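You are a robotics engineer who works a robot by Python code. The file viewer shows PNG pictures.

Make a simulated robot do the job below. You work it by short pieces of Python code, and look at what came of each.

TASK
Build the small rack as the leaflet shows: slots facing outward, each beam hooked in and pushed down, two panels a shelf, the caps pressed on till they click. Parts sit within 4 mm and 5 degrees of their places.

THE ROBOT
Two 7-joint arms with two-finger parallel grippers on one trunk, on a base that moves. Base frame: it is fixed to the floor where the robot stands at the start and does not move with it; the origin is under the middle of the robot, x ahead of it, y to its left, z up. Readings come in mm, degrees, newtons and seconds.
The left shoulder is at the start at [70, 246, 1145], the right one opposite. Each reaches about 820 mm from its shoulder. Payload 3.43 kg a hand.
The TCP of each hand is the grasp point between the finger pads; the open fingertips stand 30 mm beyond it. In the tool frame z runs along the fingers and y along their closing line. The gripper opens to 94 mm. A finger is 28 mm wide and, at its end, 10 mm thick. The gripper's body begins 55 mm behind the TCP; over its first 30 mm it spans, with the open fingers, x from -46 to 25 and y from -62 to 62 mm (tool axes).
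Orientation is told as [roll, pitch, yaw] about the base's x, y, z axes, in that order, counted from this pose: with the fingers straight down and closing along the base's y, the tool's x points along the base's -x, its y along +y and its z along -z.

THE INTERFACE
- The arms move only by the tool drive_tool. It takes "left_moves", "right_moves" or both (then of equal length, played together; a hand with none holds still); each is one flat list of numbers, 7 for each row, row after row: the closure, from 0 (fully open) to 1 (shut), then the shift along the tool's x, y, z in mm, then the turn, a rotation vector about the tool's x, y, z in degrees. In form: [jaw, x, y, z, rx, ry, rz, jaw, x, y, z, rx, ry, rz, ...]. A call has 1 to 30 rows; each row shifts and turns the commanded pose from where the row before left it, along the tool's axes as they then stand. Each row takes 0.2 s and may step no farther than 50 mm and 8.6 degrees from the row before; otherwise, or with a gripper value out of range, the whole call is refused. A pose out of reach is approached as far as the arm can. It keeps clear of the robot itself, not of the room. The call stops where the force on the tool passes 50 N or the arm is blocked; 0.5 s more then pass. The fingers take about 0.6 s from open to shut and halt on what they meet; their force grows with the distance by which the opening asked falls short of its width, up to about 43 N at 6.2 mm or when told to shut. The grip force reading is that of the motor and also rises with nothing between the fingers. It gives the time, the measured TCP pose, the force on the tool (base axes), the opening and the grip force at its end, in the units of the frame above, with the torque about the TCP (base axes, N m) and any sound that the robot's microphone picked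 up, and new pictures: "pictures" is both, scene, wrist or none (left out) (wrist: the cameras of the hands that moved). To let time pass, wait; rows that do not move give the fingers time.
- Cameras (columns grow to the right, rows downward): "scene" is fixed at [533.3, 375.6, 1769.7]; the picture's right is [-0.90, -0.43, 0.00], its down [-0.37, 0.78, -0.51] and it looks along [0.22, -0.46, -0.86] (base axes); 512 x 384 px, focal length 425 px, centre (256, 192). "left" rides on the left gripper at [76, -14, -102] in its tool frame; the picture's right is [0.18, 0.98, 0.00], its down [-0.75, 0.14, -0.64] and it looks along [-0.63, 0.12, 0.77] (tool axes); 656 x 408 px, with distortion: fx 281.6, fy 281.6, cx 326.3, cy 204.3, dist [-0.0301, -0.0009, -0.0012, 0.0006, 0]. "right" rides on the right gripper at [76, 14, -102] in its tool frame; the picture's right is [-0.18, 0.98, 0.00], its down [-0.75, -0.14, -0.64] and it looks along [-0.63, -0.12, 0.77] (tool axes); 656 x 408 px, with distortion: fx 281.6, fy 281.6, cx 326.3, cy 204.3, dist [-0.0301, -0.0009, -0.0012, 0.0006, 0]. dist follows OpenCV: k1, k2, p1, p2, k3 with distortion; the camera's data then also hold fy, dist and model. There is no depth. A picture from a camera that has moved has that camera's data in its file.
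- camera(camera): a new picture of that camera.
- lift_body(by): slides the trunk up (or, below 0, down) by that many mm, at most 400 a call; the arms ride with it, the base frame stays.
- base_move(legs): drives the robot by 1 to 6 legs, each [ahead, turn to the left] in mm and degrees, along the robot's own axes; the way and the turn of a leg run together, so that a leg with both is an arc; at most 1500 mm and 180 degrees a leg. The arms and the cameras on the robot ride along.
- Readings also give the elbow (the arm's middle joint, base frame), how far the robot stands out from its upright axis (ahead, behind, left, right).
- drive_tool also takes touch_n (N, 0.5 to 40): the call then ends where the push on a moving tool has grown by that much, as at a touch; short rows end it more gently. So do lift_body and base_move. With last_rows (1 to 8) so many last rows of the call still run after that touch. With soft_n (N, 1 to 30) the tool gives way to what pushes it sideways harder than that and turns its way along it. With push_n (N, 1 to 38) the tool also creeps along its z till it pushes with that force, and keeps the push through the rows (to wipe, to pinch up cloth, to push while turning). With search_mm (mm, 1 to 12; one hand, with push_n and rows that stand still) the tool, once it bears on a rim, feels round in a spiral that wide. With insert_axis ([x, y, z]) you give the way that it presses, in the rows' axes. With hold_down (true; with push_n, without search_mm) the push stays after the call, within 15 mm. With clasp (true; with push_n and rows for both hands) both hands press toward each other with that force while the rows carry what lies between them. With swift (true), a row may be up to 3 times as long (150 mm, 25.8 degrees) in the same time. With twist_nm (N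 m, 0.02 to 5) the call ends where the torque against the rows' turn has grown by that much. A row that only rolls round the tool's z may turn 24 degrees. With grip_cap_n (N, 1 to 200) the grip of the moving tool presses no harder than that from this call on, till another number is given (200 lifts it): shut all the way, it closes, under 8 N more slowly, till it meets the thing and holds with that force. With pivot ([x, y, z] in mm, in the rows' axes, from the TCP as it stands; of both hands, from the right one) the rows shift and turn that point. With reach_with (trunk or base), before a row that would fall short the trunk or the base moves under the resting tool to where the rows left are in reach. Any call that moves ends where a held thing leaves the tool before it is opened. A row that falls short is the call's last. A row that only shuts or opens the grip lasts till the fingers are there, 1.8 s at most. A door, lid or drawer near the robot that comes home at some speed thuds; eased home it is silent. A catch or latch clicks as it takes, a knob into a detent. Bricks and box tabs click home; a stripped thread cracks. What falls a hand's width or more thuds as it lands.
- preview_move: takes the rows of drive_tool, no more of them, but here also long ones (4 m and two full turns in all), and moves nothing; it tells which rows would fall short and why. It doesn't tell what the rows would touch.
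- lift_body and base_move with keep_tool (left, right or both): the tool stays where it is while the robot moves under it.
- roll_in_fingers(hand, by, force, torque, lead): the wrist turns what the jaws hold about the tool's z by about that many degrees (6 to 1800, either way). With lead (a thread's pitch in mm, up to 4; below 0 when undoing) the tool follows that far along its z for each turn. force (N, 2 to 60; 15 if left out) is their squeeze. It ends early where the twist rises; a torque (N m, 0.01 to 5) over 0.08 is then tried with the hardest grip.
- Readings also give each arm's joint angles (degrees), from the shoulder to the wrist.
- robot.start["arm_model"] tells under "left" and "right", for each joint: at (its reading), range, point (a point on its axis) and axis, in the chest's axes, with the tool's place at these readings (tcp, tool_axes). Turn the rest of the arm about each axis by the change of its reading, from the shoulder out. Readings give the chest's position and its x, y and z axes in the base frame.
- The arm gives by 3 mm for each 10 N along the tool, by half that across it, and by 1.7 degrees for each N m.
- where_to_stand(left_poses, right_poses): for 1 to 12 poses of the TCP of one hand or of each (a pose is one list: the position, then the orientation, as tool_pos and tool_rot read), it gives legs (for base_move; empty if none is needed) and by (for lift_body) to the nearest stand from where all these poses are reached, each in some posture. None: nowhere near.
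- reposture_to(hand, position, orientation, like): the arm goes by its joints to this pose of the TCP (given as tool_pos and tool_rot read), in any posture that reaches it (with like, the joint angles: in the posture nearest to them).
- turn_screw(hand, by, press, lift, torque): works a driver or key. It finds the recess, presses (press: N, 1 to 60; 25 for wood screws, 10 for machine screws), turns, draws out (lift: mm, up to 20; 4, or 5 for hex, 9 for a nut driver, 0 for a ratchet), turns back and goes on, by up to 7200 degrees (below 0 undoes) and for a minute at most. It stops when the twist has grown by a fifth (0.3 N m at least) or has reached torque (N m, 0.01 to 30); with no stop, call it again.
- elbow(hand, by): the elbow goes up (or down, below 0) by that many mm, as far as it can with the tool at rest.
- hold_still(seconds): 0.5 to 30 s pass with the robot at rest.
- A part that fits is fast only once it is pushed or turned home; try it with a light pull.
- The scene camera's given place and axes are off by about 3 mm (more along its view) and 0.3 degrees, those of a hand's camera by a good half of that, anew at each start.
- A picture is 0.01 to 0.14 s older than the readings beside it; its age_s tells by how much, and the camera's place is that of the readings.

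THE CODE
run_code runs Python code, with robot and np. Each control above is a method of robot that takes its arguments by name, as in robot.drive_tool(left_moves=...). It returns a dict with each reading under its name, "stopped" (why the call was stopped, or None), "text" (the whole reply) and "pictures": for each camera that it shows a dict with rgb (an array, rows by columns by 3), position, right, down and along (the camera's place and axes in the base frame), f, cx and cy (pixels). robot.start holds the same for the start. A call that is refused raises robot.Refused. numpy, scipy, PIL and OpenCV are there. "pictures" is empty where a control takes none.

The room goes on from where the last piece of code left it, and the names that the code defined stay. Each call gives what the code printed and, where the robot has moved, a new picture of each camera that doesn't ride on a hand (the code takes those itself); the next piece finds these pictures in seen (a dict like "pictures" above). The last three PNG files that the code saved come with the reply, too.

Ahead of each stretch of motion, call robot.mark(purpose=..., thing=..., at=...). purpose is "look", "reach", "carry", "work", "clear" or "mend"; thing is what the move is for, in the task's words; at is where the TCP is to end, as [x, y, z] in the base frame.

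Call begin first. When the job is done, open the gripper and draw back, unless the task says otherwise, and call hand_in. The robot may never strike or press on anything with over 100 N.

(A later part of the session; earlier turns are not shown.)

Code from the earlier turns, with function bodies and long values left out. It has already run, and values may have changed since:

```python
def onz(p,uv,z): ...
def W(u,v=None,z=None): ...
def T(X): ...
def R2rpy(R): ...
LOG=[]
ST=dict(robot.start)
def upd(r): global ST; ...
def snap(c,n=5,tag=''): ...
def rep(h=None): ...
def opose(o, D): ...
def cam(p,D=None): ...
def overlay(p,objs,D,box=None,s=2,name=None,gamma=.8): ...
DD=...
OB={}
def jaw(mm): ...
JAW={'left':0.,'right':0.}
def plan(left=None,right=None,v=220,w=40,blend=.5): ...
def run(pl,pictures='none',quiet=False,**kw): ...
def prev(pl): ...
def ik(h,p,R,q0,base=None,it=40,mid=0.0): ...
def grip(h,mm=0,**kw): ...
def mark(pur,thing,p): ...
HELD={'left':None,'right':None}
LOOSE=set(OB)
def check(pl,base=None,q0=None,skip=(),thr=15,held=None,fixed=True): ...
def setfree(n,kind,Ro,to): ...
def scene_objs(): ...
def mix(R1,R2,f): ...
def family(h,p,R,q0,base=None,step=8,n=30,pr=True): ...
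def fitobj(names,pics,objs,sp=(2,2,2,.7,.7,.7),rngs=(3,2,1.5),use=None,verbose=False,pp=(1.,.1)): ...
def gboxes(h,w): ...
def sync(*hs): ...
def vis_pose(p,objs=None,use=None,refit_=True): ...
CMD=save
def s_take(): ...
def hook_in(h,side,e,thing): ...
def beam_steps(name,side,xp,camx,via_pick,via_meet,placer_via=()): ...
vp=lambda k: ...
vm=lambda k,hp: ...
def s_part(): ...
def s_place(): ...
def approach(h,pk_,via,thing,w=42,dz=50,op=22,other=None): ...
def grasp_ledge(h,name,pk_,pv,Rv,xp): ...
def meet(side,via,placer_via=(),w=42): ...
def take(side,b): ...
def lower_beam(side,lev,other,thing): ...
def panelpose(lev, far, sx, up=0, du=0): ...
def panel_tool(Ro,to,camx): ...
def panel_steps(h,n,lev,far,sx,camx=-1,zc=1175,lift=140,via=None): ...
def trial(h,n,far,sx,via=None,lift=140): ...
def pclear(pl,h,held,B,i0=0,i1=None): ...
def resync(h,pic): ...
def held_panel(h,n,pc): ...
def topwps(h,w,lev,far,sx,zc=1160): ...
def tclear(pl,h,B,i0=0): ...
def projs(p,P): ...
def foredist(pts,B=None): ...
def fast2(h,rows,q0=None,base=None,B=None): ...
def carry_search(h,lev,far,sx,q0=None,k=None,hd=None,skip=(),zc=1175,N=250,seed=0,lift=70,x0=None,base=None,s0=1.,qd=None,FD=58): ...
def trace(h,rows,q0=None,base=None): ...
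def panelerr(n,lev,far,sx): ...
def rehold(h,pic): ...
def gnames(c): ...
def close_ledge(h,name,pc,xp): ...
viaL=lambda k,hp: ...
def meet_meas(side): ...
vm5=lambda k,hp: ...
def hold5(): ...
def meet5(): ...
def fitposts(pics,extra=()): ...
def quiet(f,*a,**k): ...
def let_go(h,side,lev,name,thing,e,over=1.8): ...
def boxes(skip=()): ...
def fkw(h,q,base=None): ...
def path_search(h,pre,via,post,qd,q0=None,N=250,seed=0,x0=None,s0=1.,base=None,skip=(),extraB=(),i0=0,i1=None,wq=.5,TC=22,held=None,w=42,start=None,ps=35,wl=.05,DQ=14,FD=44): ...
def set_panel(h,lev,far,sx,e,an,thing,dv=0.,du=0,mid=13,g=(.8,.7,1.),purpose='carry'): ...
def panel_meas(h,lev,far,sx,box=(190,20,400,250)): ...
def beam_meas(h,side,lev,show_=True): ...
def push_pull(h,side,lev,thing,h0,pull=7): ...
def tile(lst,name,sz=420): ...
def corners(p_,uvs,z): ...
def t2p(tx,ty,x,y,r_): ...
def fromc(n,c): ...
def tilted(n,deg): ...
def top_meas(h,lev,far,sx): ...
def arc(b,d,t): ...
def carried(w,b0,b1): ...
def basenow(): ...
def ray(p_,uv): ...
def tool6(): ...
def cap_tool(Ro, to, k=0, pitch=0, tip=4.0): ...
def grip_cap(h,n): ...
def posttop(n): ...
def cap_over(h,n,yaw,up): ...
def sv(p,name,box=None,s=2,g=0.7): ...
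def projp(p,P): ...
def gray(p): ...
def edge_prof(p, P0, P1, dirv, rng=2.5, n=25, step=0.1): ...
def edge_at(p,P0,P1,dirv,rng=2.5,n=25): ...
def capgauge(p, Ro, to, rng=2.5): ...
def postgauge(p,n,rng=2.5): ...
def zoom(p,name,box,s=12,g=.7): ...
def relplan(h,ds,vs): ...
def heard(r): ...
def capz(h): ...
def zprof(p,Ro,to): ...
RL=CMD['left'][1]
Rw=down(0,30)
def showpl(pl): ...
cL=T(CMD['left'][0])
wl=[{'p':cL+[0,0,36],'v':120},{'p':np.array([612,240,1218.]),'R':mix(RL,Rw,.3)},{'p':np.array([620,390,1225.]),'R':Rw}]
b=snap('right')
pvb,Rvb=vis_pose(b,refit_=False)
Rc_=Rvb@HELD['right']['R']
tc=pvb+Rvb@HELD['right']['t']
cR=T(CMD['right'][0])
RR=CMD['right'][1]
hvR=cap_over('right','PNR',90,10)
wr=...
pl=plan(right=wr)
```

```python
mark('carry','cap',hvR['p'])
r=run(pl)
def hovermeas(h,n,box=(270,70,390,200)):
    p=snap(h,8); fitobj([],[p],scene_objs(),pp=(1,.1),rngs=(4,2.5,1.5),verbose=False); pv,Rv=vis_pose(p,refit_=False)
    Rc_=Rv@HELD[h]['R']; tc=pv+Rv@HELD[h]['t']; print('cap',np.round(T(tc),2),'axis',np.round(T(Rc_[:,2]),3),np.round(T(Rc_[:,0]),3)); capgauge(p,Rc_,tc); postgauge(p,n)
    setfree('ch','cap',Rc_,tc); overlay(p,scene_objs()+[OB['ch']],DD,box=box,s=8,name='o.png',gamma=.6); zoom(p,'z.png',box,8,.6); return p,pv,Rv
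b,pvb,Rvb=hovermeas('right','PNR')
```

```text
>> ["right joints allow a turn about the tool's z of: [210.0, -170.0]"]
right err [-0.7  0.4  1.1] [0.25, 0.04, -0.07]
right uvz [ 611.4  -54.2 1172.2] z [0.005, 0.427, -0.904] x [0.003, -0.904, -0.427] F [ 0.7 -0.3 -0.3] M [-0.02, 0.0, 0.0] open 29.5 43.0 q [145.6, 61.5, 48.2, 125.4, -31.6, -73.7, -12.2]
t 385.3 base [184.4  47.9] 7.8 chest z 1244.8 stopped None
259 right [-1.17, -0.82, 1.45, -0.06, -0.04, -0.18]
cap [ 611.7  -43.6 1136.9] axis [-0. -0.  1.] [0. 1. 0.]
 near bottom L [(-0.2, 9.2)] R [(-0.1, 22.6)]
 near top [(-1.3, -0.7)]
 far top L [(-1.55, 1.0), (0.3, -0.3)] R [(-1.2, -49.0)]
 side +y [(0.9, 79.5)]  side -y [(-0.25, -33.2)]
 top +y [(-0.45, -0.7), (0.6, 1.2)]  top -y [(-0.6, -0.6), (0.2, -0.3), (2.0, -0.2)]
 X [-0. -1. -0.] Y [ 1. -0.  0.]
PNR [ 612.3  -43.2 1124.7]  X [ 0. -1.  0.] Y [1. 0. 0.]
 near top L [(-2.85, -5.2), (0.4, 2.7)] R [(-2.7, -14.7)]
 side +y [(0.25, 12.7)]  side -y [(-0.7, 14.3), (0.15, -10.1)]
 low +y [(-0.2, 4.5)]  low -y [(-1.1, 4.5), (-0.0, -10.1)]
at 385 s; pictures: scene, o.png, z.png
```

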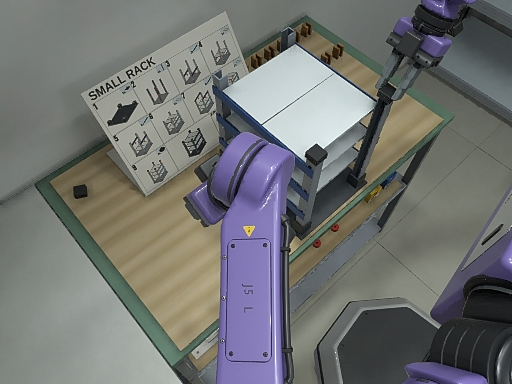

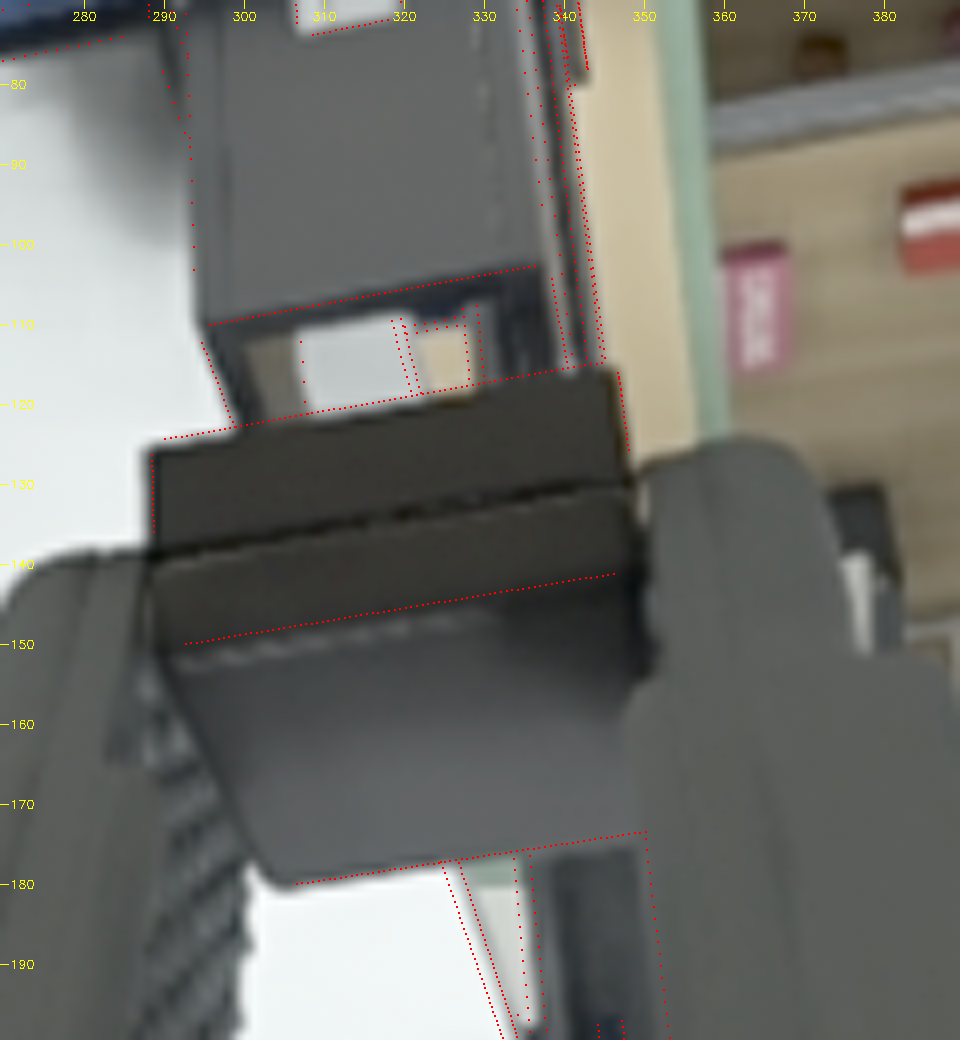

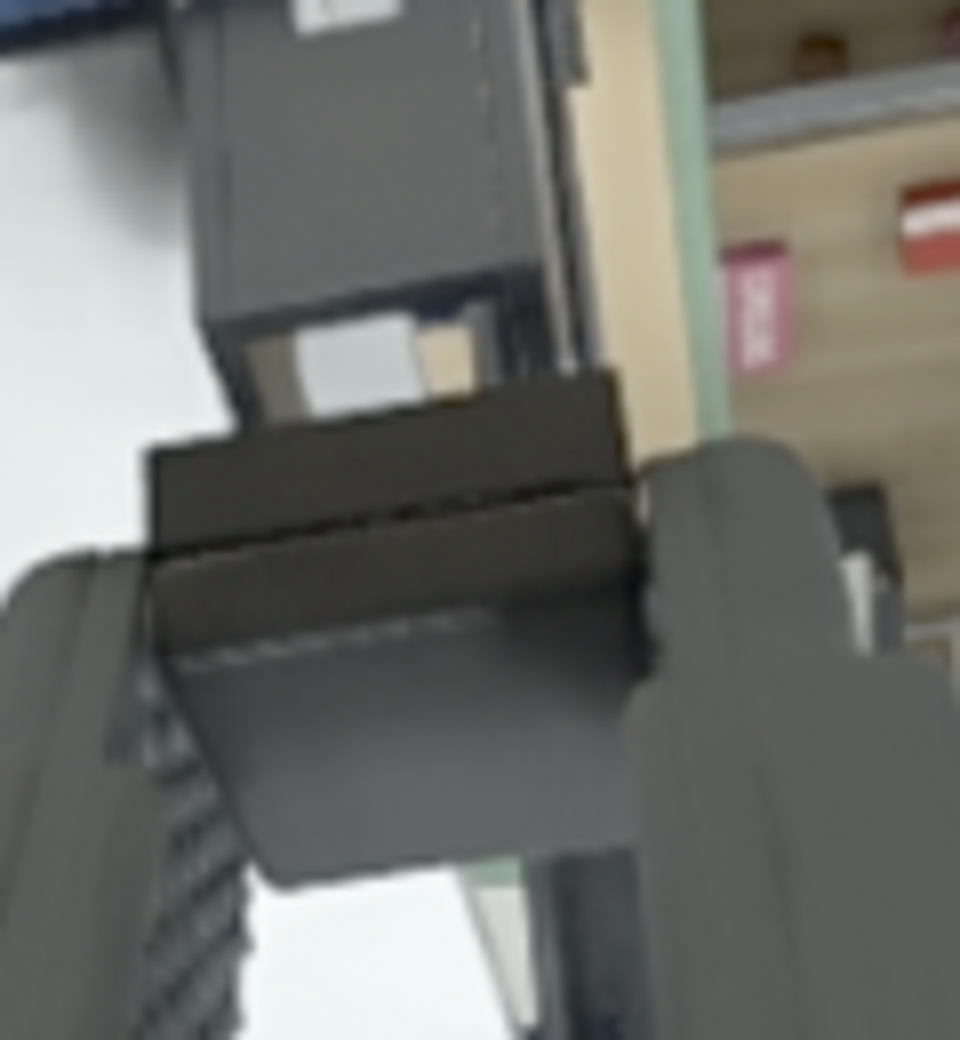

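```python
mark('carry','cap',T(pvb)+np.array([.1,0,-20]))
r=run(relplan('right',[(.1,-.1,-7),(.1,-.1,-24)],[25,12]),touch_n=5); print(heard(r)); b=capz('right'); zoom(b,'z.png',(270,70,390,200),8,.6)
```

```text
>> ["right joints allow a turn about the tool's z of: [220.0, -170.0]", 'heard: snap', "stopped in row 10 (right hand): the force on the tool changed by as much as was asked; the commanded pose now lies on the row's line, as far along as the tool got"]
right err [0.8 0.5 6.3] [0.15, 0.22, 0.02]
right uvz [ 613.   -54.2 1153.4] z [0.002, 0.426, -0.905] x [0.003, -0.905, -0.426] F [-0.2  0.5 -2.1] M [-0.1, 0.06, 0.0] open 29.5 42.9 q [144.0, 61.7, 46.6, 126.5, -34.8, -70.9, -13.2]
t 387.8 base [184.4  47.9] 7.8 chest z 1244.6 stopped stopped in row 10 (right hand): the force on the tool changed by as much as was asked; the commanded pose now lies on the row's line, as far along as the tool got
['heard: snap', "stopped in row 10 (right hand): the force on the tool changed by as much as was asked; the commanded pose now lies on the row's line, as far along as the tool got"]
260 right [-1.72, -0.42, 0.22, 0.06, -0.13, -0.07]
cap bottom [ 612.5  -44.2 1116.2]
at 388 s; pictures: scene, z.png
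```

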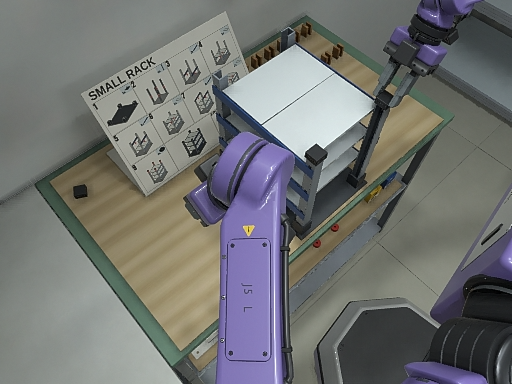

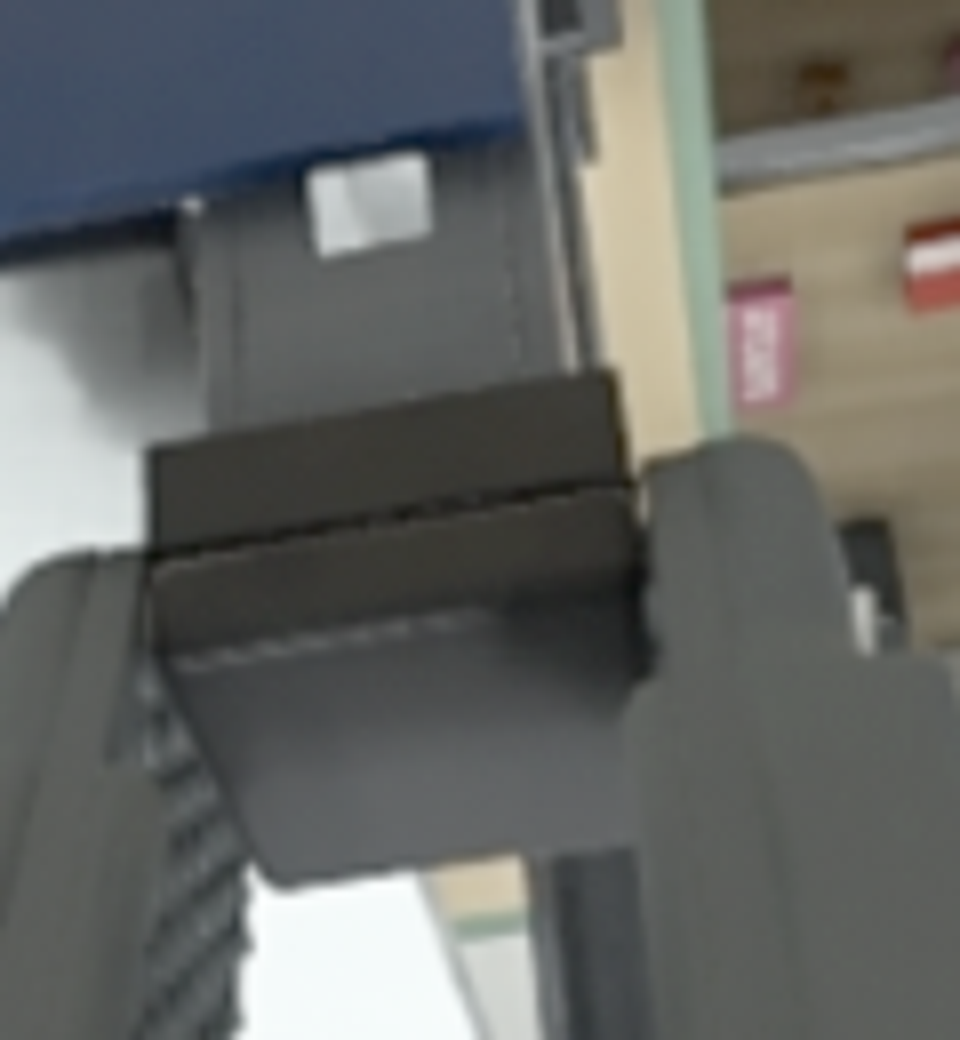

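```python
def press_pull(h):
    sync(h); mark('work','cap',T(CMD[h][0])+np.array([0,0,-1]))
    r=run(relplan(h,[(0,0,-10)],[10]),touch_n=16); print(heard(r)); p=capz(h); sync(h)
    r=run(relplan(h,[(0,0,5)],[6]),touch_n=6); print(heard(r)); p=capz(h); sync(h); return p
b=press_pull('right')
pvb,Rvb=vis_pose(b,refit_=False); setfree('c4','cap',Rvb@HELD['right']['R'],pvb+Rvb@HELD['right']['t'])
overlay(b,scene_objs()+[OB['c4']],DD,s=2,name='o.png',gamma=.6)
```

```text
>> ["right joints allow a turn about the tool's z of: [220.0, -170.0]", "stopped in row 7 (right hand): the force on the tool changed by as much as was asked; the commanded pose now lies on the row's line, as far along as the tool got"]
right err [ 0.  -0.1 10. ] [0.0, -0.09, -0.04]
right uvz [ 613.1  -54.3 1153.4] z [0.004, 0.426, -0.905] x [0.003, -0.905, -0.426] F [ 0.1 -0.8  2.4] M [-0.06, 0.09, -0.01] open 29.5 43.0 q [144.1, 61.6, 46.4, 126.3, -34.8, -70.8, -13.5]
t 389.8 base [184.4  47.9] 7.8 chest z 1244.6 stopped stopped in row 7 (right hand): the force on the tool changed by as much as was asked; the commanded pose now lies on the row's line, as far along as the tool got
["stopped in row 7 (right hand): the force on the tool changed by as much as was asked; the commanded pose now lies on the row's line, as far along as the tool got"]
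261 right [-1.4, -0.29, 0.15, 0.06, -0.09, -0.09]
cap bottom [ 612.5  -44.1 1116.2]
>> ["right joints allow a turn about the tool's z of: [220.0, -170.0]", "stopped in row 6 (right hand): the force on the tool changed by as much as was asked; the commanded pose now lies on the row's line, as far along as the tool got"]
right err [-1.4 -0.9 -6.6] [-0.1, -0.0, 0.0]
right uvz [ 611.7  -55.2 1151.8] z [0.004, 0.424, -0.906] x [0.003, -0.906, -0.424] F [0.5 0.3 0.8] M [-0.09, 0.05, 0.03] open 29.5 42.8 q [144.3, 61.5, 46.3, 126.5, -34.9, -70.6, -13.3]
t 391.6 base [184.4  47.9] 7.8 chest z 1244.8 stopped stopped in row 6 (right hand): the force on the tool changed by as much as was asked; the commanded pose now lies on the row's line, as far along as the tool got
["stopped in row 6 (right hand): the force on the tool changed by as much as was asked; the commanded pose now lies on the row's line, as far along as the tool got"]
262 right [-1.74, -1.13, 0.42, 0.04, -0.1, -0.01]
cap bottom [ 612.4  -43.7 1116. ]
at 392 s; pictures: scene, o.png
```

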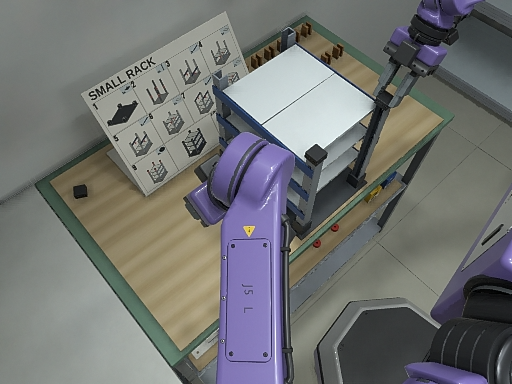

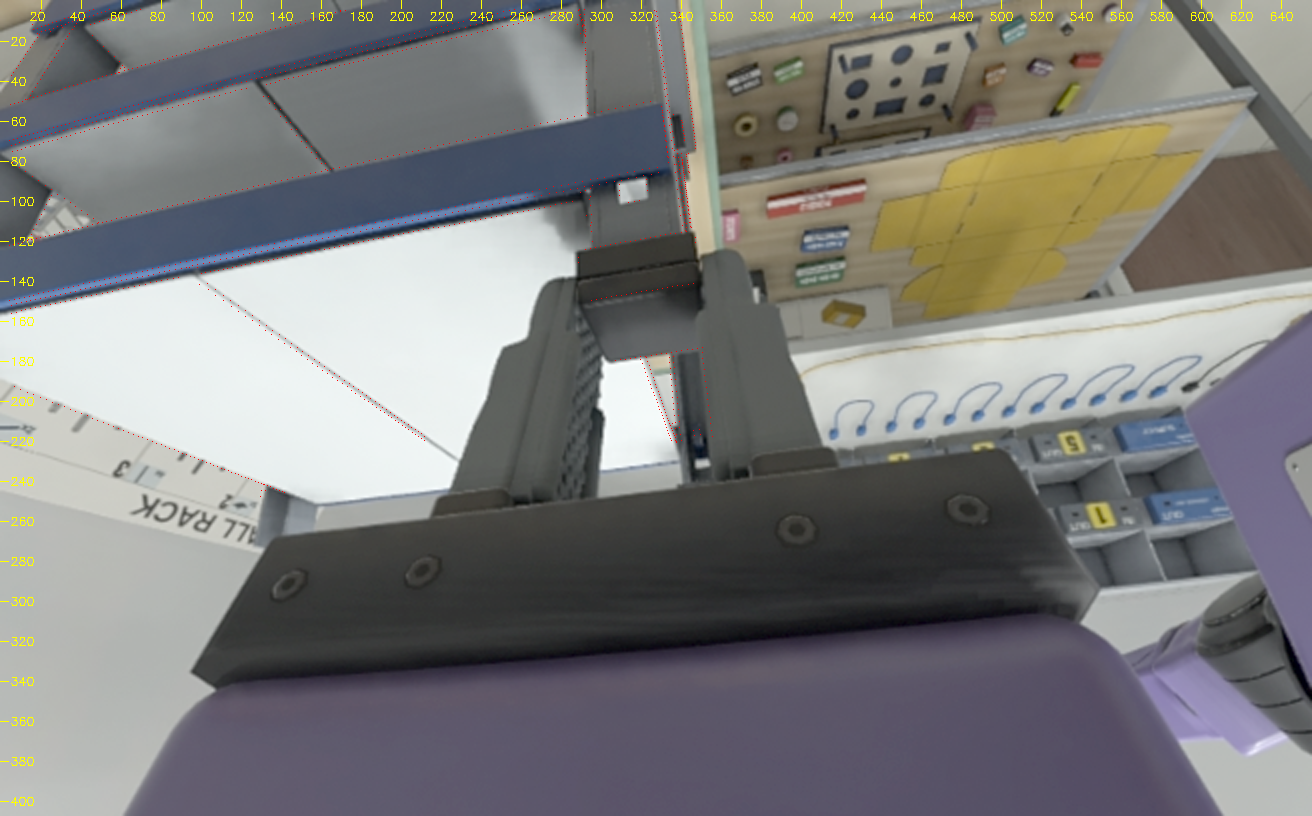

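```python
b0=basenow(); print(np.round(b0,1))
LOOSE.add('c4'); HELD['right']=None
R3,t3=opose(OB['c3'],DD); R1_,t1_=opose(OB['c1'],DD); print(np.round(T(t3),1),np.round(T(R3[:,0]),2),np.round(T(t1_),1),np.round(T(R1_[:,0]),2))
def shoulder(b,h):
    a=np.radians(b[2]);s=246 if h=='left' else -246
    return np.array([b[0]+70*np.cos(a)-s*np.sin(a),b[1]+70*np.sin(a)+s*np.cos(a),b[3]])
def reach(b,h,w): return np.linalg.norm(w['p']-190*T(w['R'][:,2])-shoulder(b,h))
for pitch in (25,30,35,40):
    k3=cap_tool(R3,t3,0,pitch,3.5);k1=cap_tool(R1_,t1_,0,pitch,3.5)
    print(pitch,np.round(T(k3['R'][:,2]),2),np.round(T(k1['R'][:,2]),2))
    for u,v in ((255,70),(260,110),(260,150)):
        print('  ',u,v,'c3',[int(reach((u,v,hd,1245),'right',k3)) for hd in (20,30,40)],[int(reach((u,v,hd,1145),'right',k3)) for hd in (20,30,40)],'c1',[int(reach((u,v,hd,1245),'left',k1)) for hd in (-20,-30,-40)],[int(reach((u,v,hd,1145),'left',k1)) for hd in (-20,-30,-40)])
r_=robot.where_to_stand(right_poses=[list(W(k3['p']))+list(R2rpy(k3['R']))]); print(r_['text'][:400])
r_=robot.where_to_stand(left_poses=[list(W(k1['p']))+list(R2rpy(k1['R']))]); print(r_['text'][:400])
print([(e['t'],e['robot x, y, heading'],e['stands out']) for i,e in enumerate(LOG) if i and abs(e['robot x, y, heading'][2]-LOG[i-1]['robot x, y, heading'][2])>3])
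```

```text
[ 184.4   47.9    7.8 1244.8]
[1070.6 -226.4  810.3] [ 0.7 -0.7  0. ] [1069.2  510.5  810.3] [ 0.9 -0.5  0. ]
25 [ 0.3 -0.3 -0.9] [ 0.4 -0.2 -0.9]
   255 70 c3 [640, 611, 589] [612, 581, 558] c1 [683, 668, 662] [657, 641, 634]
   260 110 c3 [638, 611, 592] [610, 582, 562] c1 [664, 646, 638] [637, 618, 610]
   260 150 c3 [644, 619, 602] [616, 590, 572] c1 [651, 631, 620] [623, 602, 591]
30 [ 0.4 -0.3 -0.9] [ 0.4 -0.2 -0.9]
   255 70 c3 [631, 602, 580] [601, 570, 547] c1 [677, 662, 657] [649, 633, 628]
   260 110 c3 [629, 601, 582] [599, 570, 549] c1 [657, 640, 633] [628, 610, 603]
   260 150 c3 [634, 608, 592] [604, 577, 559] c1 [643, 624, 614] [614, 594, 584]
35 [ 0.4 -0.4 -0.8] [ 0.5 -0.3 -0.8]
   255 70 c3 [624, 594, 572] [592, 560, 537] c1 [671, 658, 654] [642, 627, 623]
   260 110 c3 [621, 593, 573] [589, 559, 538] c1 [651, 635, 629] [620, 604, 597]
   260 150 c3 [625, 599, 582] [593, 566, 548] c1 [637, 619, 610] [605, 586, 577]
40 [ 0.5 -0.4 -0.8] [ 0.6 -0.3 -0.8]
   255 70 c3 [618, 588, 565] [584, 552, 528] c1 [668, 655, 652] [636, 623, 619]
   260 110 c3 [615, 587, 567] [580, 551, 529] c1 [647, 632, 627] [614, 598, 593]
   260 150 c3 [618, 592, 575] [584, 557, 538] c1 [632, 615, 607] [599, 580, 572]
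legs: [[0.0, -45.0], [106.1, 0.0], [0.0, 75.0]]
by: -200.0
legs: [[0.0, 71.6], [237.2, 0.0], [0.0, -131.6]]
by: -200.0
[(4.4, [271.0, -42.4, -38.4], [641.0, 272.0, 309.0, 687.0]), (49.6, [265.7, -45.3, -3.5], [584.0, 272.0, 313.0, 592.0]), (84.7, [185.7, -24.1, -22.4], [619.0, 272.0, 542.0, 618.0]), (327.2, [264.6, -32.1, 7.2], [643.0, 272.0, 484.0, 396.0]), (337.0, [188.6, -27.0, -14.9], [639.0, 272.0, 486.0, 581.0])]
at 392 s; pictures: scene
```

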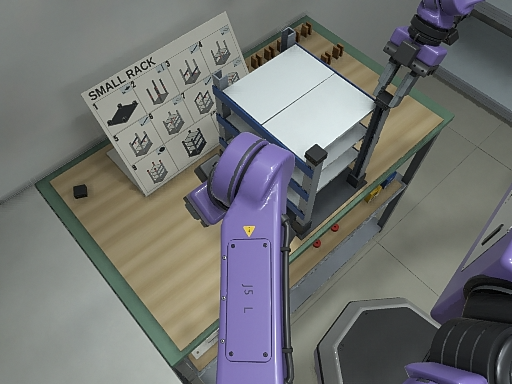

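```python
from scipy.optimize import fsolve
b0=basenow()
def legs_end(b,legs):
    for d,t in legs: b=arc(b,d,t)
    return b
def eq(x): e=legs_end(b0,[(8,x[0]),(x[1],35-b0[2]-x[0])]); return [e[0]-259,e[1]-125]
x=fsolve(eq,[45,100]); legs=[[8,float(x[0])],[float(x[1]),float(35-b0[2]-x[0])]]; b1=legs_end(b0,legs); print(legs,b1)
k3=cap_tool(R3,t3,0,30,3.5); cR=T(CMD['right'][0]); RR=CMD['right'][1]; zR=T(RR[:,2])
pre3={'p':np.array([860,-210,1190.]),'R':k3['R']}
JB=JAW['right']; JAW['right']=jaw(46)
wr=[{'p':cR-zR*8+[0,0,28],'v':120},{'p':np.array([690,-130,1225.]),'R':mix(RR,k3['R'],.35)},pre3]
pl=plan(right=wr); JAW['right']=JB
res=check(pl,thr=25); print(type(res),res if not isinstance(res,dict) else list(res))
```

```text
[[8, 51.05920277254552], [100.48284429893772, -23.859202772545515]] (np.float64(258.9999999999999), np.float64(124.99999999999977), np.float64(35.0), 1244.8)
rows 21 ik err 0.0 joint margin {'right': [10, 1, 9]} end q {'right': [142, 24, 22, 81, -45, -73, 101]}
  near: right tip-c4 7.7@0; right tip-PNR 10.6@0; right finger-c4 15.4@0; right finger-PNR 23.9@0
<class 'dict'> ['left', 'right']
at 392 s; pictures: none, as the robot has not moved
```

```python
def eq(x): e=legs_end(b0,[(10,x[0]),(x[1],34-b0[2]-x[0])]); return [e[0]-259,e[1]-103]
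x=fsolve(eq,[35,90]); legs=[[10,round(float(x[0]),1)],[round(float(x[1]),1),round(float(34-b0[2]-x[0]),1)]]; b1=legs_end(b0,legs); print(legs,np.round(b1,1))
import contextlib
@contextlib.contextmanager
def pretend(**hs):
    C=dict(CMD);J=dict(JAW);H=dict(HELD)
    for h,w in hs.items():
        CMD[h]=(W(w['p']),w['R'])
        if 'j' in w: JAW[h]=w['j']
    try: yield
    finally: CMD.update(C);JAW.update(J);HELD.update(H)
q1=res['right']; print(np.round(q1))
print('family at pre3 from b1'); family('right',W(pre3['p']),pre3['R'],np.array(q1),base=b1)
print('family at k3'); family('right',W(k3['p']),k3['R'],np.array([100,30,45,45,-30,-50,90.]),base=b1)
```

```text
[[10, 33.9], [83.2, -7.7]] [ 259.   103.    34.  1244.8]
[142.  24.  22.  81. -45. -73. 101.]
family at pre3 from b1
[  72   -9 -122  121  146 -119   16] e0.0 elbow [ 676.  112. 1171.]
[  78  -12 -118  121  137 -110   10] e0.0 elbow [ 671.  127. 1200.]
[  85  -15 -113  121  129 -102    5] e0.0 elbow [ 664.  140. 1231.]
[  92  -18 -108  121  120  -93    0] e0.0 elbow [ 655.  148. 1265.]
[ 100  -20 -102  121  112  -84   -3] e0.0 elbow [ 644.  152. 1300.]
[108 -21 -96 121 104 -76  -6] e0.0 elbow [ 632.  150. 1335.]
[116 -21 -89 121  95 -68  -7] e0.0 elbow [ 619.  143. 1369.]
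[125 -21 -83 121  86 -60  -7] e0.0 elbow [ 606.  131. 1402.]
[133 -19 -77 121  77 -52  -6] e0.0 elbow [ 591.  114. 1432.]
[140 -17 -71 121  66 -45  -3] e0.0 elbow [ 578.   93. 1458.]
[147 -15 -66 121  55 -40   3] e0.0 elbow [ 565.   70. 1479.]
[153 -12 -62 121  43 -36   9] e0.0 elbow [ 554.   48. 1495.]
[158  -9 -59 121  31 -33  17] e0.0 elbow [ 545.   26. 1507.]
[162  -7 -56 121  20 -32  26] e0.0 elbow [ 537.    4. 1516.]
[166  -4 -53 121   8 -31  35] e0.0 elbow [ 529.  -17. 1523.]
[170  -1 -51 121  -4 -32  45] e0.0 elbow [ 522.  -40. 1527.]
family at k3
[ 59  13 -90  49 124 -54  29] e0.0 elbow [ 703.   -8. 1104.]
[ 64  13 -81  49 114 -49  26] e0.0 elbow [ 712.   -4. 1122.]
[ 69  15 -72  49 103 -44  24] e0.0 elbow [ 720.   -4. 1140.]
[ 74  16 -64  49  91 -40  23] e0.0 elbow [ 727.   -8. 1157.]
[ 78  19 -56  49  79 -35  24] e0.0 elbow [ 733.  -14. 1173.]
[ 81  21 -48  49  66 -31  26] e0.0 elbow [ 737.  -23. 1187.]
[ 84  24 -42  49  53 -28  30] e0.0 elbow [ 740.  -33. 1198.]
[ 87  27 -36  49  40 -26  35] e0.0 elbow [ 742.  -43. 1207.]
[ 89  29 -30  49  27 -25  42] e0.0 elbow [ 744.  -54. 1214.]
[ 90  32 -25  49  14 -24  49] e0.0 elbow [ 744.  -64. 1220.]
[ 92  35 -20  49   1 -24  56] e0.0 elbow [ 745.  -75. 1224.]
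[ 93  38 -14  49 -12 -24  63] e0.0 elbow [ 744.  -87. 1227.]
[ 94  41  -8  49 -25 -26  70] e0.0 elbow [ 743.  -99. 1229.]
[ 94  44  -2  49 -37 -28  77] e0.0 elbow [ 741. -113. 1230.]
[ 94  48   6  49 -49 -31  83] e0.0 elbow [ 738. -128. 1229.]
[ 93  52  15  49 -59 -35  87] e0.0 elbow [ 733. -143. 1225.]
[ 90  56  26  49 -69 -39  90] e0.0 elbow [ 728. -158. 1218.]
[ 86  59  38  49 -77 -43  92] e0.0 elbow [ 722. -171. 1210.]
[ 80  62  51  49 -84 -47  93] e0.0 elbow [ 716. -182. 1201.]
[ 74  64  63  49 -89 -50  93] e0.0 elbow [ 710. -190. 1191.]
[ 67  65  76  49 -94 -54  93] e0.0 elbow [ 705. -196. 1181.]
[ 60  66  89  49 -99 -57  93] e0.0 elbow [ 700. -200. 1170.]
[  52   65  102   49 -104  -60   92] e0.0 elbow [ 694. -203. 1159.]
[  45   64  116   49 -108  -62   91] e0.0 elbow [ 689. -204. 1148.]
[  38   62  129   49 -113  -65   90] e0.0 elbow [ 683. -204. 1135.]
[  32   60  142   49 -119  -68   88] e0.0 elbow [ 678. -201. 1120.]
at 392 s; pictures: none, as the robot has not moved
```

```python
def keepsim(h,w,q,b,legs,n=12):
    q=np.array(q,float)
    for d,t in legs:
        for i in range(n):
            b=arc(b,d/n,t/n); o=ik(h,W(w['p']),w['R'],q,base=b); q=np.array(o[0] if isinstance(o,tuple) else o)
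    return q,b
o=ik('right',W(pre3['p']),pre3['R'],np.array(q1),base=b0); print(type(o),[np.shape(x) for x in o] if isinstance(o,tuple) else o)
qL=np.array(ST['left_joint angles'])
for pitch,pp,via,(uu,vv,hh) in ((30,(900,-260,1100),(720,-210,1200),(259,103,34)),(30,(900,-260,1100),(720,-210,1200),(259,103,27)),(30,(880,-300,1080),(700,-240,1180),(259,90,28)),(35,(880,-300,1080),(700,-240,1180),(259,103,25))):
    def eq(x): e=legs_end(b0,[(10,x[0]),(x[1],hh-b0[2]-x[0])]); return [e[0]-uu,e[1]-vv]
    x=fsolve(eq,[35,90]); legs=[[10,round(float(x[0]),1)],[round(float(x[1]),1),round(float(hh-b0[2]-x[0]),1)]]
    k3=cap_tool(R3,t3,0,pitch,3.5); pre3={'p':np.array(pp,float),'R':k3['R'],'j':jaw(46)}
    with pretend():
        JAW['right']=jaw(46)
        pl=plan(right=[{'p':cR-zR*8+[0,0,28],'v':120},{'p':np.array(via,float),'R':mix(RR,k3['R'],.35)},pre3])
    print('=====',pitch,pp,legs); res=check(pl,thr=30)
    q2,b1=keepsim('right',pre3,res['right'],b0,legs); print('after base',np.round(q2))
    with pretend(right=pre3):
        z3=T(k3['R'][:,2]); pl2=plan(right=[{'p':np.array([1000,-215,1000.])},{'p':k3['p']+[0,0,55]-z3*10,'v':150},{'p':k3['p'],'v':60}])
        res2=check(pl2,base=b1,q0={'right':q2,'left':qL},thr=45)
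```

```text
<class 'tuple'> [(7,), (), (7, 3)]
===== 30 (900, -260, 1100) [[10, 33.9], [83.2, -7.7]]
rows 21 ik err 0.0 joint margin {'right': [12, 1, 7]} end q {'right': [127, 30, 26, 72, -57, -66, 97]}
  near: right tip-c4 7.7@0; right tip-PNR 10.6@0; right finger-c4 15.4@0; right finger-PNR 23.9@0; right tip-S2n 29.3@0; right tip-R2b 30.0@0
after base [170.  25. -49. 112. -49. -26.  77.]
rows 15 ik err 0.0 joint margin {'right': [1, 1, 0]} end q {'right': [92, 52, 16, 49, -60, -35, 87]}
  near: right tip-blocks -2.4@11; right tip-table 2.1@14; right finger-blocks 2.3@14; right tip-c3 8.2@14; right finger-c3 11.8@14; right finger-table 20.7@14; right cam-blocks 25.1@14; right body-blocks 32.4@14; right cam-R2b 36.3@4; right cam-PFR 36.5@4; right fore-R2b 41.4@14; right fore-PFR 44.0@14
===== 30 (900, -260, 1100) [[10, 40.2], [83.5, -21.0]]
rows 21 ik err 0.0 joint margin {'right': [12, 1, 7]} end q {'right': [127, 30, 26, 72, -57, -66, 97]}
  near: right tip-c4 7.7@0; right tip-PNR 10.6@0; right finger-c4 15.4@0; right finger-PNR 23.9@0; right tip-S2n 29.3@0; right tip-R2b 30.0@0
after base [165.  25. -36. 109. -50. -31.  82.]
rows 15 ik err 0.0 joint margin {'right': [7, 1, 0]} end q {'right': [87, 38, 12, 38, -41, -37, 78]}
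  near: right tip-blocks -2.4@11; right tip-table 2.1@14; right finger-blocks 2.3@14; right tip-c3 8.2@14; right finger-c3 11.8@14; right finger-table 20.7@14; right cam-blocks 25.1@14; right body-blocks 32.4@14; right fore-R2b 35.4@14; right cam-R2b 36.3@4; right cam-PFR 36.5@4; right upper-c4 37.8@14; right fore-PFR 39.7@14; right fore-S2f 40.4@14
===== 30 (880, -300, 1080) [[10, 25.4], [75.9, -5.2]]
rows 21 ik err 0.0 joint margin {'right': [11, 1, 8]} end q {'right': [128, 39, 28, 78, -66, -66, 99]}
  near: right tip-c4 7.7@0; right tip-PNR 10.6@0; right finger-c4 15.4@0; right finger-PNR 23.9@0; right tip-S2n 29.3@0; right tip-R2b 30.0@0
after base [170.  31. -42. 112. -63. -29.  88.]
rows 16 ik err 0.0 joint margin {'right': [0, 1, 0]} end q {'right': [86, 44, 27, 41, -61, -42, 87]}
  near: right tip-blocks -2.4@12; right tip-table 2.1@15; right finger-blocks 2.3@15; right tip-c3 8.2@15; right finger-c3 11.8@15; right finger-table 20.7@15; right cam-blocks 25.1@15; right body-blocks 32.4@15; right cam-PFR 37.4@5; right cam-R2b 40.7@4; right cam-R1b 44.8@6
===== 35 (880, -300, 1080) [[10, 41.9], [83.7, -24.7]]
rows 21 ik err 0.0 joint margin {'right': [11, 1, 8]} end q {'right': [128, 41, 29, 82, -75, -66, 106]}
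  near: right tip-c4 7.7@0; right tip-PNR 10.6@0; right finger-c4 15.4@0; right finger-PNR 23.9@0; right tip-S2n 29.3@0; right tip-R2b 30.0@0
after base [162.  25. -39. 113. -73. -21.  98.]
rows 16 ik err 0.0 joint margin {'right': [9, 1, 0]} end q {'right': [87, 34, 11, 40, -53, -35, 90]}
  near: right tip-blocks -2.1@13; right tip-table 1.9@15; right finger-blocks 3.4@15; right tip-c3 8.2@15; right finger-c3 11.3@15; right cam-blocks 12.4@15; right finger-table 19.3@15; right body-blocks 26.3@15; right fore-R2b 28.5@15; right cam-PFR 32.8@5; right fore-PFR 32.9@14; right fore-S2f 33.7@15; right cam-R1b 35.8@6; right wrist-PFR 36.9@5; right wrist-R2b 38.2@6; right upper-c4 38.2@15; right cam-R2b 40.8@4; right fore-R1b 42.6@15
at 392 s; pictures: none, as the robot has not moved
```

```python
for pitch,pp,via,(uu,vv,hh) in ((28,(940,-270,990),(720,-230,1190),(259,97,31)),(28,(930,-290,1020),(700,-260,1170),(259,97,31))):
    def eq(x): e=legs_end(b0,[(10,x[0]),(x[1],hh-b0[2]-x[0])]); return [e[0]-uu,e[1]-vv]
    x=fsolve(eq,[35,90]); legs=[[10,round(float(x[0]),1)],[round(float(x[1]),1),round(float(hh-b0[2]-x[0]),1)]]
    k3=cap_tool(R3,t3,0,pitch,3.5); pre3={'p':np.array(pp,float),'R':k3['R'],'j':jaw(42)}
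    with pretend():
        JAW['right']=jaw(46)
        pl=plan(right=[{'p':cR-zR*8+[0,0,28],'v':120},{'p':np.array(via,float),'R':mix(RR,k3['R'],.4)},pre3])
    print('=====',pitch,pp,legs); res=check(pl,thr=30)
    q2,b1=keepsim('right',pre3,res['right'],b0,legs); print('after base',np.round(q2))
    with pretend(right=pre3):
        z3=T(k3['R'][:,2]); pl2=plan(right=[{'p':k3['p']+[-20,0,100]},{'p':k3['p']+[0,0,50]-z3*5,'v':150},{'p':k3['p'],'v':60}])
        res2=check(pl2,base=b1,q0={'right':q2,'left':qL},thr=45)
print('c1')
for hd,dz,pitch in ((-30,100,35),(-35,100,35),(-35,130,30)):
    k1=cap_tool(R1_,t1_,0,pitch,3.5); bb=(259,97,hd,1245-dz); print(hd,dz,pitch,reach(bb,'left',k1))
family('left',W(k1['p']),k1['R'],np.array([80,50,50,40,-30,-50,0.]),base=bb,step=20)
print([(n,np.round(np.array(x,float),1).tolist()) for n,*x in []]); print([o[0] if isinstance(o,(tuple,list)) else o for o in boxes()][:60])
```

```text
===== 28 (940, -270, 990) [[10, 30.5], [79.7, -7.3]]
rows 21 ik err 0.0 joint margin {'right': [11, 1, 8]} end q {'right': [104, 25, 31, 50, -55, -59, 88]}
  near: right tip-c4 7.7@0; right tip-PNR 10.6@0; right finger-c4 15.4@0; right finger-PNR 23.9@0; right tip-S2n 29.3@0; right tip-R2b 30.0@0
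after base [168.  59. -31.  98. -83. -47. 103.]
rows 12 ik err 0.0 joint margin {'right': [3, 1, 0]} end q {'right': [86, 51, 31, 43, -62, -42, 85]}
  near: right tip-blocks -1.5@11; right tip-table 2.2@11; right finger-blocks 3.9@11; right tip-c3 6.2@11; right finger-c3 10.6@11; right finger-table 21.1@11; right cam-blocks 30.0@11; right body-blocks 34.9@11
===== 28 (930, -290, 1020) [[10, 30.5], [79.7, -7.3]]
rows 21 ik err 0.0 joint margin {'right': [10, 1, 7]} end q {'right': [110, 30, 31, 56, -58, -61, 88]}
  near: right tip-c4 7.7@0; right tip-PNR 10.6@0; right finger-c4 15.4@0; right finger-PNR 23.9@0; right tip-S2n 29.3@0; right tip-R2b 30.0@0
after base [170.  51. -38. 100. -75. -40.  95.]
rows 13 ik err 0.0 joint margin {'right': [0, 1, 0]} end q {'right': [86, 51, 30, 43, -62, -42, 84]}
  near: right tip-blocks -1.5@12; right tip-table 2.2@12; right finger-blocks 3.9@12; right tip-c3 6.2@12; right finger-c3 10.6@12; right finger-table 21.1@12; right cam-blocks 30.0@12; right body-blocks 34.9@12
c1
-30 100 35 611.1666444255783
-35 100 35 607.020068854588
-35 130 30 607.015157187445
[ 74  42 -82  40 157 -92 -54] e0.0 elbow [ 734.  330. 1057.]
[ 88  45 -65  40 127 -82 -63] e0.0 elbow [ 737.  338. 1095.]
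[101  51 -48  40  96 -70 -67] e0.0 elbow [ 730.  360. 1126.]
[112  59 -31  40  64 -61 -65] e0.0 elbow [ 716.  391. 1142.]
[120  68 -14  40  31 -56 -57] e0.0 elbow [ 698.  422. 1142.]
[122  77   7  40   1 -55 -47] e0.0 elbow [ 680.  446. 1127.]
[109  83  35  40 -19 -58 -39] e0.0 elbow [ 670.  458. 1110.]
[ 87  85  66  40 -28 -60 -36] e0.0 elbow [ 665.  463. 1100.]
[ 62  85  97  40 -34 -62 -34] e0.0 elbow [ 662.  465. 1092.]
[ 37  84 127  40 -41 -64 -31] e0.0 elbow [ 660.  466. 1083.]
[]
[array([613.4, 156.3, 970. ]), array([613.4, -43.7, 970. ]), array([893.3, 156.3, 970. ]), array([893.3, -43.7, 970. ]), array([1030.,  178.,  938.]), array([ 753.4,  -45.2, 1081.3]), array([753.4, 157.8, 991.3]), array([753.4, -45.2, 991.3]), array([753.4, 157.8, 901.3]), array([ 753.4,  157.8, 1081.3]), array([753.4, -45.2, 901.3])]
at 392 s; pictures: none, as the robot has not moved
```

```python
k3=cap_tool(R3,t3,0,28,3.5); pre3={'p':np.array([945,-265,990.]),'R':k3['R'],'j':jaw(42)}
mark('clear','cap',cR+[0,-4,35]); grip('right',46); cR=T(CMD['right'][0])
pl=plan(right=[{'p':cR-zR*8+[0,0,28],'v':120},{'p':np.array([720,-230,1190.]),'R':mix(RR,k3['R'],.4)},pre3]); res=check(pl,thr=30); 
assert len(pl['right'])<=23
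t_=robot.preview_move; prev(pl)
mark('reach','cap',pre3['p']); r=run(pl)
b=snap('right'); zoom(b,'z.png',(0,0,656,408),2,.7)
```

```text
right grip 45.8 0.0 F [ 0.7 -0.2 -0.6] stopped None
rows 21 ik err 0.0 joint margin {'right': [11, 1, 8]} end q {'right': [103, 24, 32, 47, -54, -60, 87]}
  near: right tip-c4 7.7@0; right tip-PNR 10.6@0; right finger-c4 15.4@0; right finger-PNR 23.9@0; right tip-S2n 29.3@0; right tip-R2b 30.0@0
21 rows: every row is in reach
>> ["right joints allow a turn about the tool's z of: [90.0, -260.0]"]
right err [-1.1 -0.9  0.8] [0.2, 0.09, -0.12]
right uvz [ 943.9 -265.9  990.8] z [0.344, -0.315, -0.885] x [-0.65, 0.6, -0.466] F [-0.1 -0.1  0. ] M [-0.01, -0.02, -0.03] open 42.3 0.1 q [101.9, 25.9, 37.3, 47.0, -58.2, -62.9, 88.4]
t 396.8 base [184.4  47.9] 7.8 chest z 1243.2 stopped None
at 397 s; pictures: scene, z.png
```

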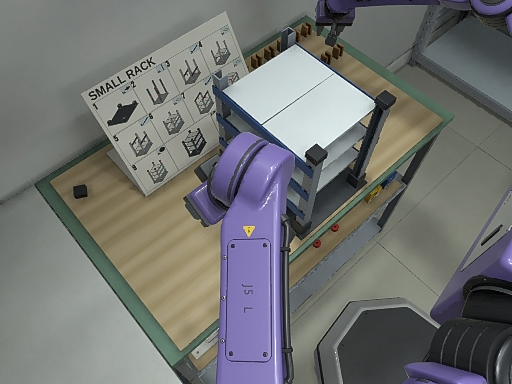

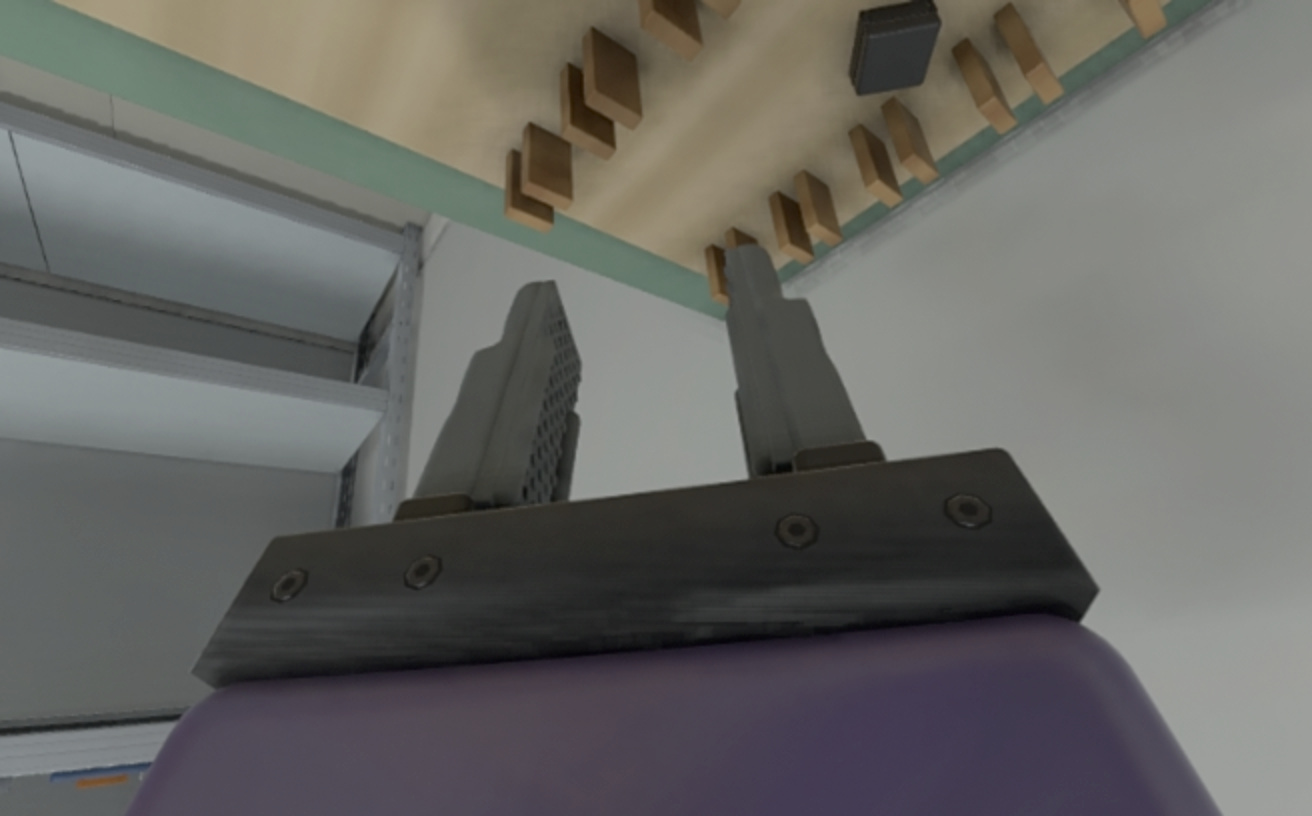

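```python
b=snap('right',8); overlay(b,[OB['c3']],DD,box=(410,0,550,110),s=9,name='o.png',gamma=.6); print(np.round(T(opose(OB['c3'],DD)[1]),1))
```

```text
[1070.6 -226.4  810.3]
at 397 s; pictures: o.png
```

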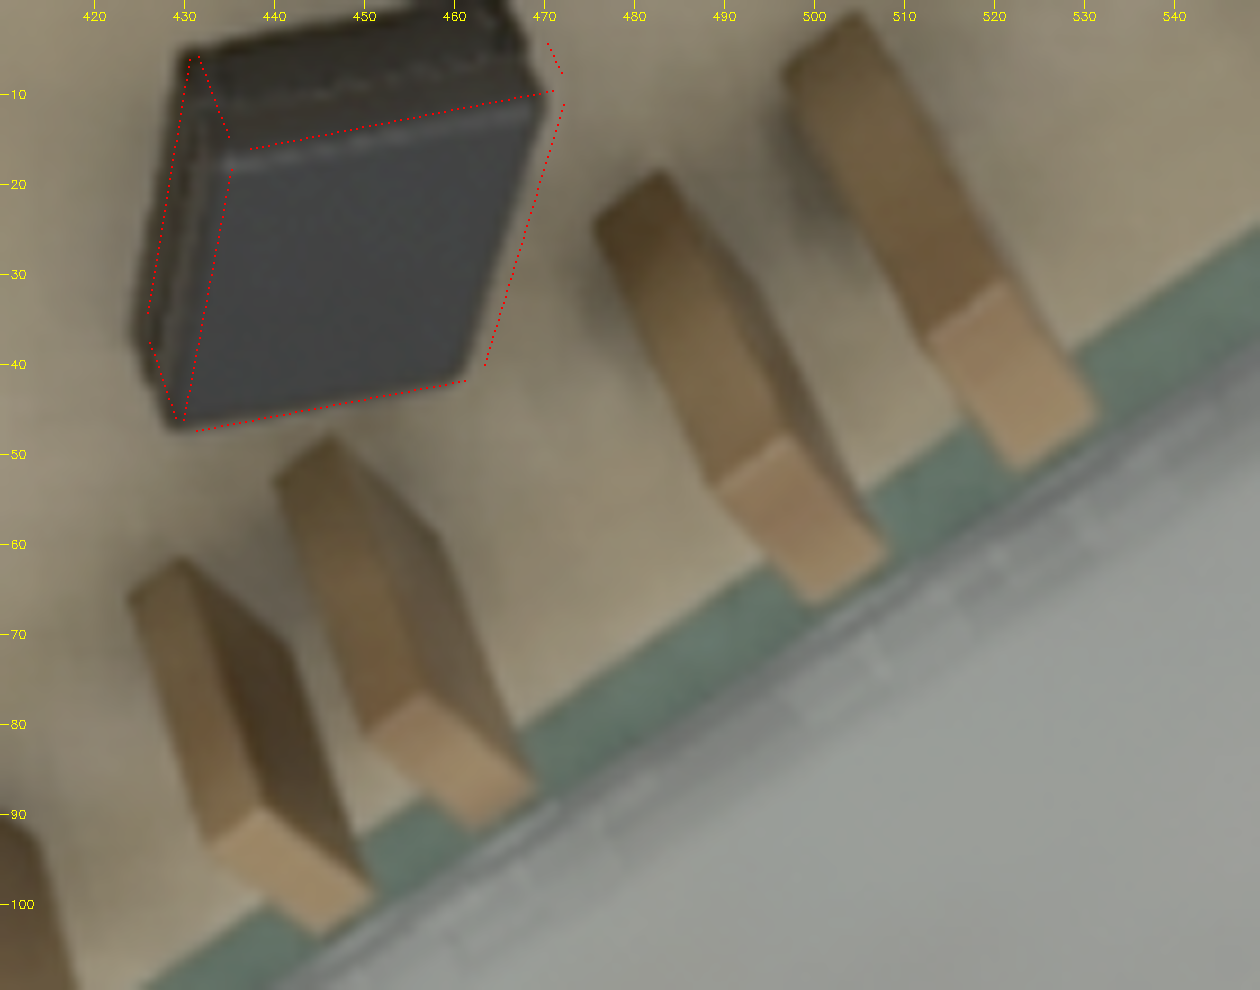

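```python
fitobj(['c3'],[b],[OB['c3']],sp=(2,2,2,2,2,2),pp=(.1,.02),rngs=(3,2,1.5))
bl=[((423.5,66),(430,61.5),(441.5,71)),((439.7,53),(446.5,48),(458,59)),((475.3,24.5),(483,18.7),(493,31)),((496.3,7.7),(504.5,1),None)]
for B_ in bl:
    print([np.round(T(onz(cam(b,DD),np.array(x,float),810.3)),1).tolist() for x in B_ if x])
for x in ((432.5,94),(439,89),(450,82),(456.5,76.5),(488.5,54),(497,48),(512.5,37),(521,31)):
    print(x,[np.round(T(onz(cam(b,DD),np.array(x,float),z)),1).tolist() for z in (850,)])
R3,t3=opose(OB['c3'],DD); k3=cap_tool(R3,t3,0,28,3.5)
Rk=np.stack([T(k3['R'][:,i]) for i in range(3)],1)
for nm,pts in (('tip',[(x,21+y,30) for x in(-14,14) for y in (0,10)]),('finger',[(x,21+y,5) for x in(-14,14) for y in (0,18)])):
    print(nm,[np.round(k3['p']+Rk@np.array(p),1).tolist() for p in pts])
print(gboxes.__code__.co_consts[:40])
```

```text
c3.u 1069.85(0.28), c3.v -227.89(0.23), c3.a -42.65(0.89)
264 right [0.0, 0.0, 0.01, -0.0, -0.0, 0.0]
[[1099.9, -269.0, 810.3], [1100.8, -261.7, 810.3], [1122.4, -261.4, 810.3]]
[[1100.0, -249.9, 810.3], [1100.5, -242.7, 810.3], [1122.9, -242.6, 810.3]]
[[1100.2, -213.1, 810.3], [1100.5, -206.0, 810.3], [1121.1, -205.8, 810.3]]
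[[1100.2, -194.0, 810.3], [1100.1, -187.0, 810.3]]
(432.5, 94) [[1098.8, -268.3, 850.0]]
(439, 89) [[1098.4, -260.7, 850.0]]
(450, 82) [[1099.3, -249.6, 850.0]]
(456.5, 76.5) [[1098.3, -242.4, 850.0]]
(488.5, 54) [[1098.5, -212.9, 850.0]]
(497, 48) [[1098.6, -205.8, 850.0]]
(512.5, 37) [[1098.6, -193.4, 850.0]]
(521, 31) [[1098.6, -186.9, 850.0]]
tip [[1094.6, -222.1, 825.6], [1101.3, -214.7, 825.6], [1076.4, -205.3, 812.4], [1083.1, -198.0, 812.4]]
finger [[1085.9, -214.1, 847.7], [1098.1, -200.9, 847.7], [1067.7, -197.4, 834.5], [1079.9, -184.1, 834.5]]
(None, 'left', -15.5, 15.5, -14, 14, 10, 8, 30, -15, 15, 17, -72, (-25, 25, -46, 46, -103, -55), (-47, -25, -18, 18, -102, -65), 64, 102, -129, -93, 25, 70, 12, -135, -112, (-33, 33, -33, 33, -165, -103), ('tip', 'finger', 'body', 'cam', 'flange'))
at 397 s; pictures: none, as the robot has not moved
```

```python
b0=basenow()
def eq(x): e=legs_end(b0,[(10,x[0]),(x[1],31-b0[2]-x[0])]); return [e[0]-258,e[1]-97]
x=fsolve(eq,[35,90]); legs=[[10,round(float(x[0]),1)],[round(float(x[1]),1),round(float(31-b0[2]-x[0]),1)]]; print(legs)
mark('reach','cap',T(CMD['right'][0]))
r=robot.base_move(legs=legs,keep_tool='both'); upd(r); sync('left','right'); rep(); print(heard(r), r['stopped'], np.round(basenow(),1), np.round(T(ST['right_elbow'])),np.round(T(ST['left_elbow'])))
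```

```text
[[10, 31.2], [78.8, -8.0]]
left uvz [ 621.9  388.2 1225.8] z [0.502, 0.002, -0.865] x [-0.865, 0.009, -0.502] F [0.4 0.8 0.3] M [-0.0, 0.03, 0.0] open 46.0 0.0 q [113.3, 39.3, 87.1, 103.3, -61.7, -86.1, 60.0]
right uvz [ 945.  -267.9  992. ] z [0.342, -0.322, -0.883] x [-0.648, 0.6, -0.469] F [-0.4 -1.3 -0.4] M [-0.01, 0.03, 0.02] open 42.3 0.1 q [139.9, 70.7, 10.6, 81.5, -82.4, -66.2, 103.2]
t 401.1 base [194.2  48.6] 30.8 chest z 1244.0 stopped None
[] None [ 194.2   48.6   30.8 1244. ] [ 596. -315. 1300.] [ 236.  548. 1338.]
at 401 s; pictures: scene
```

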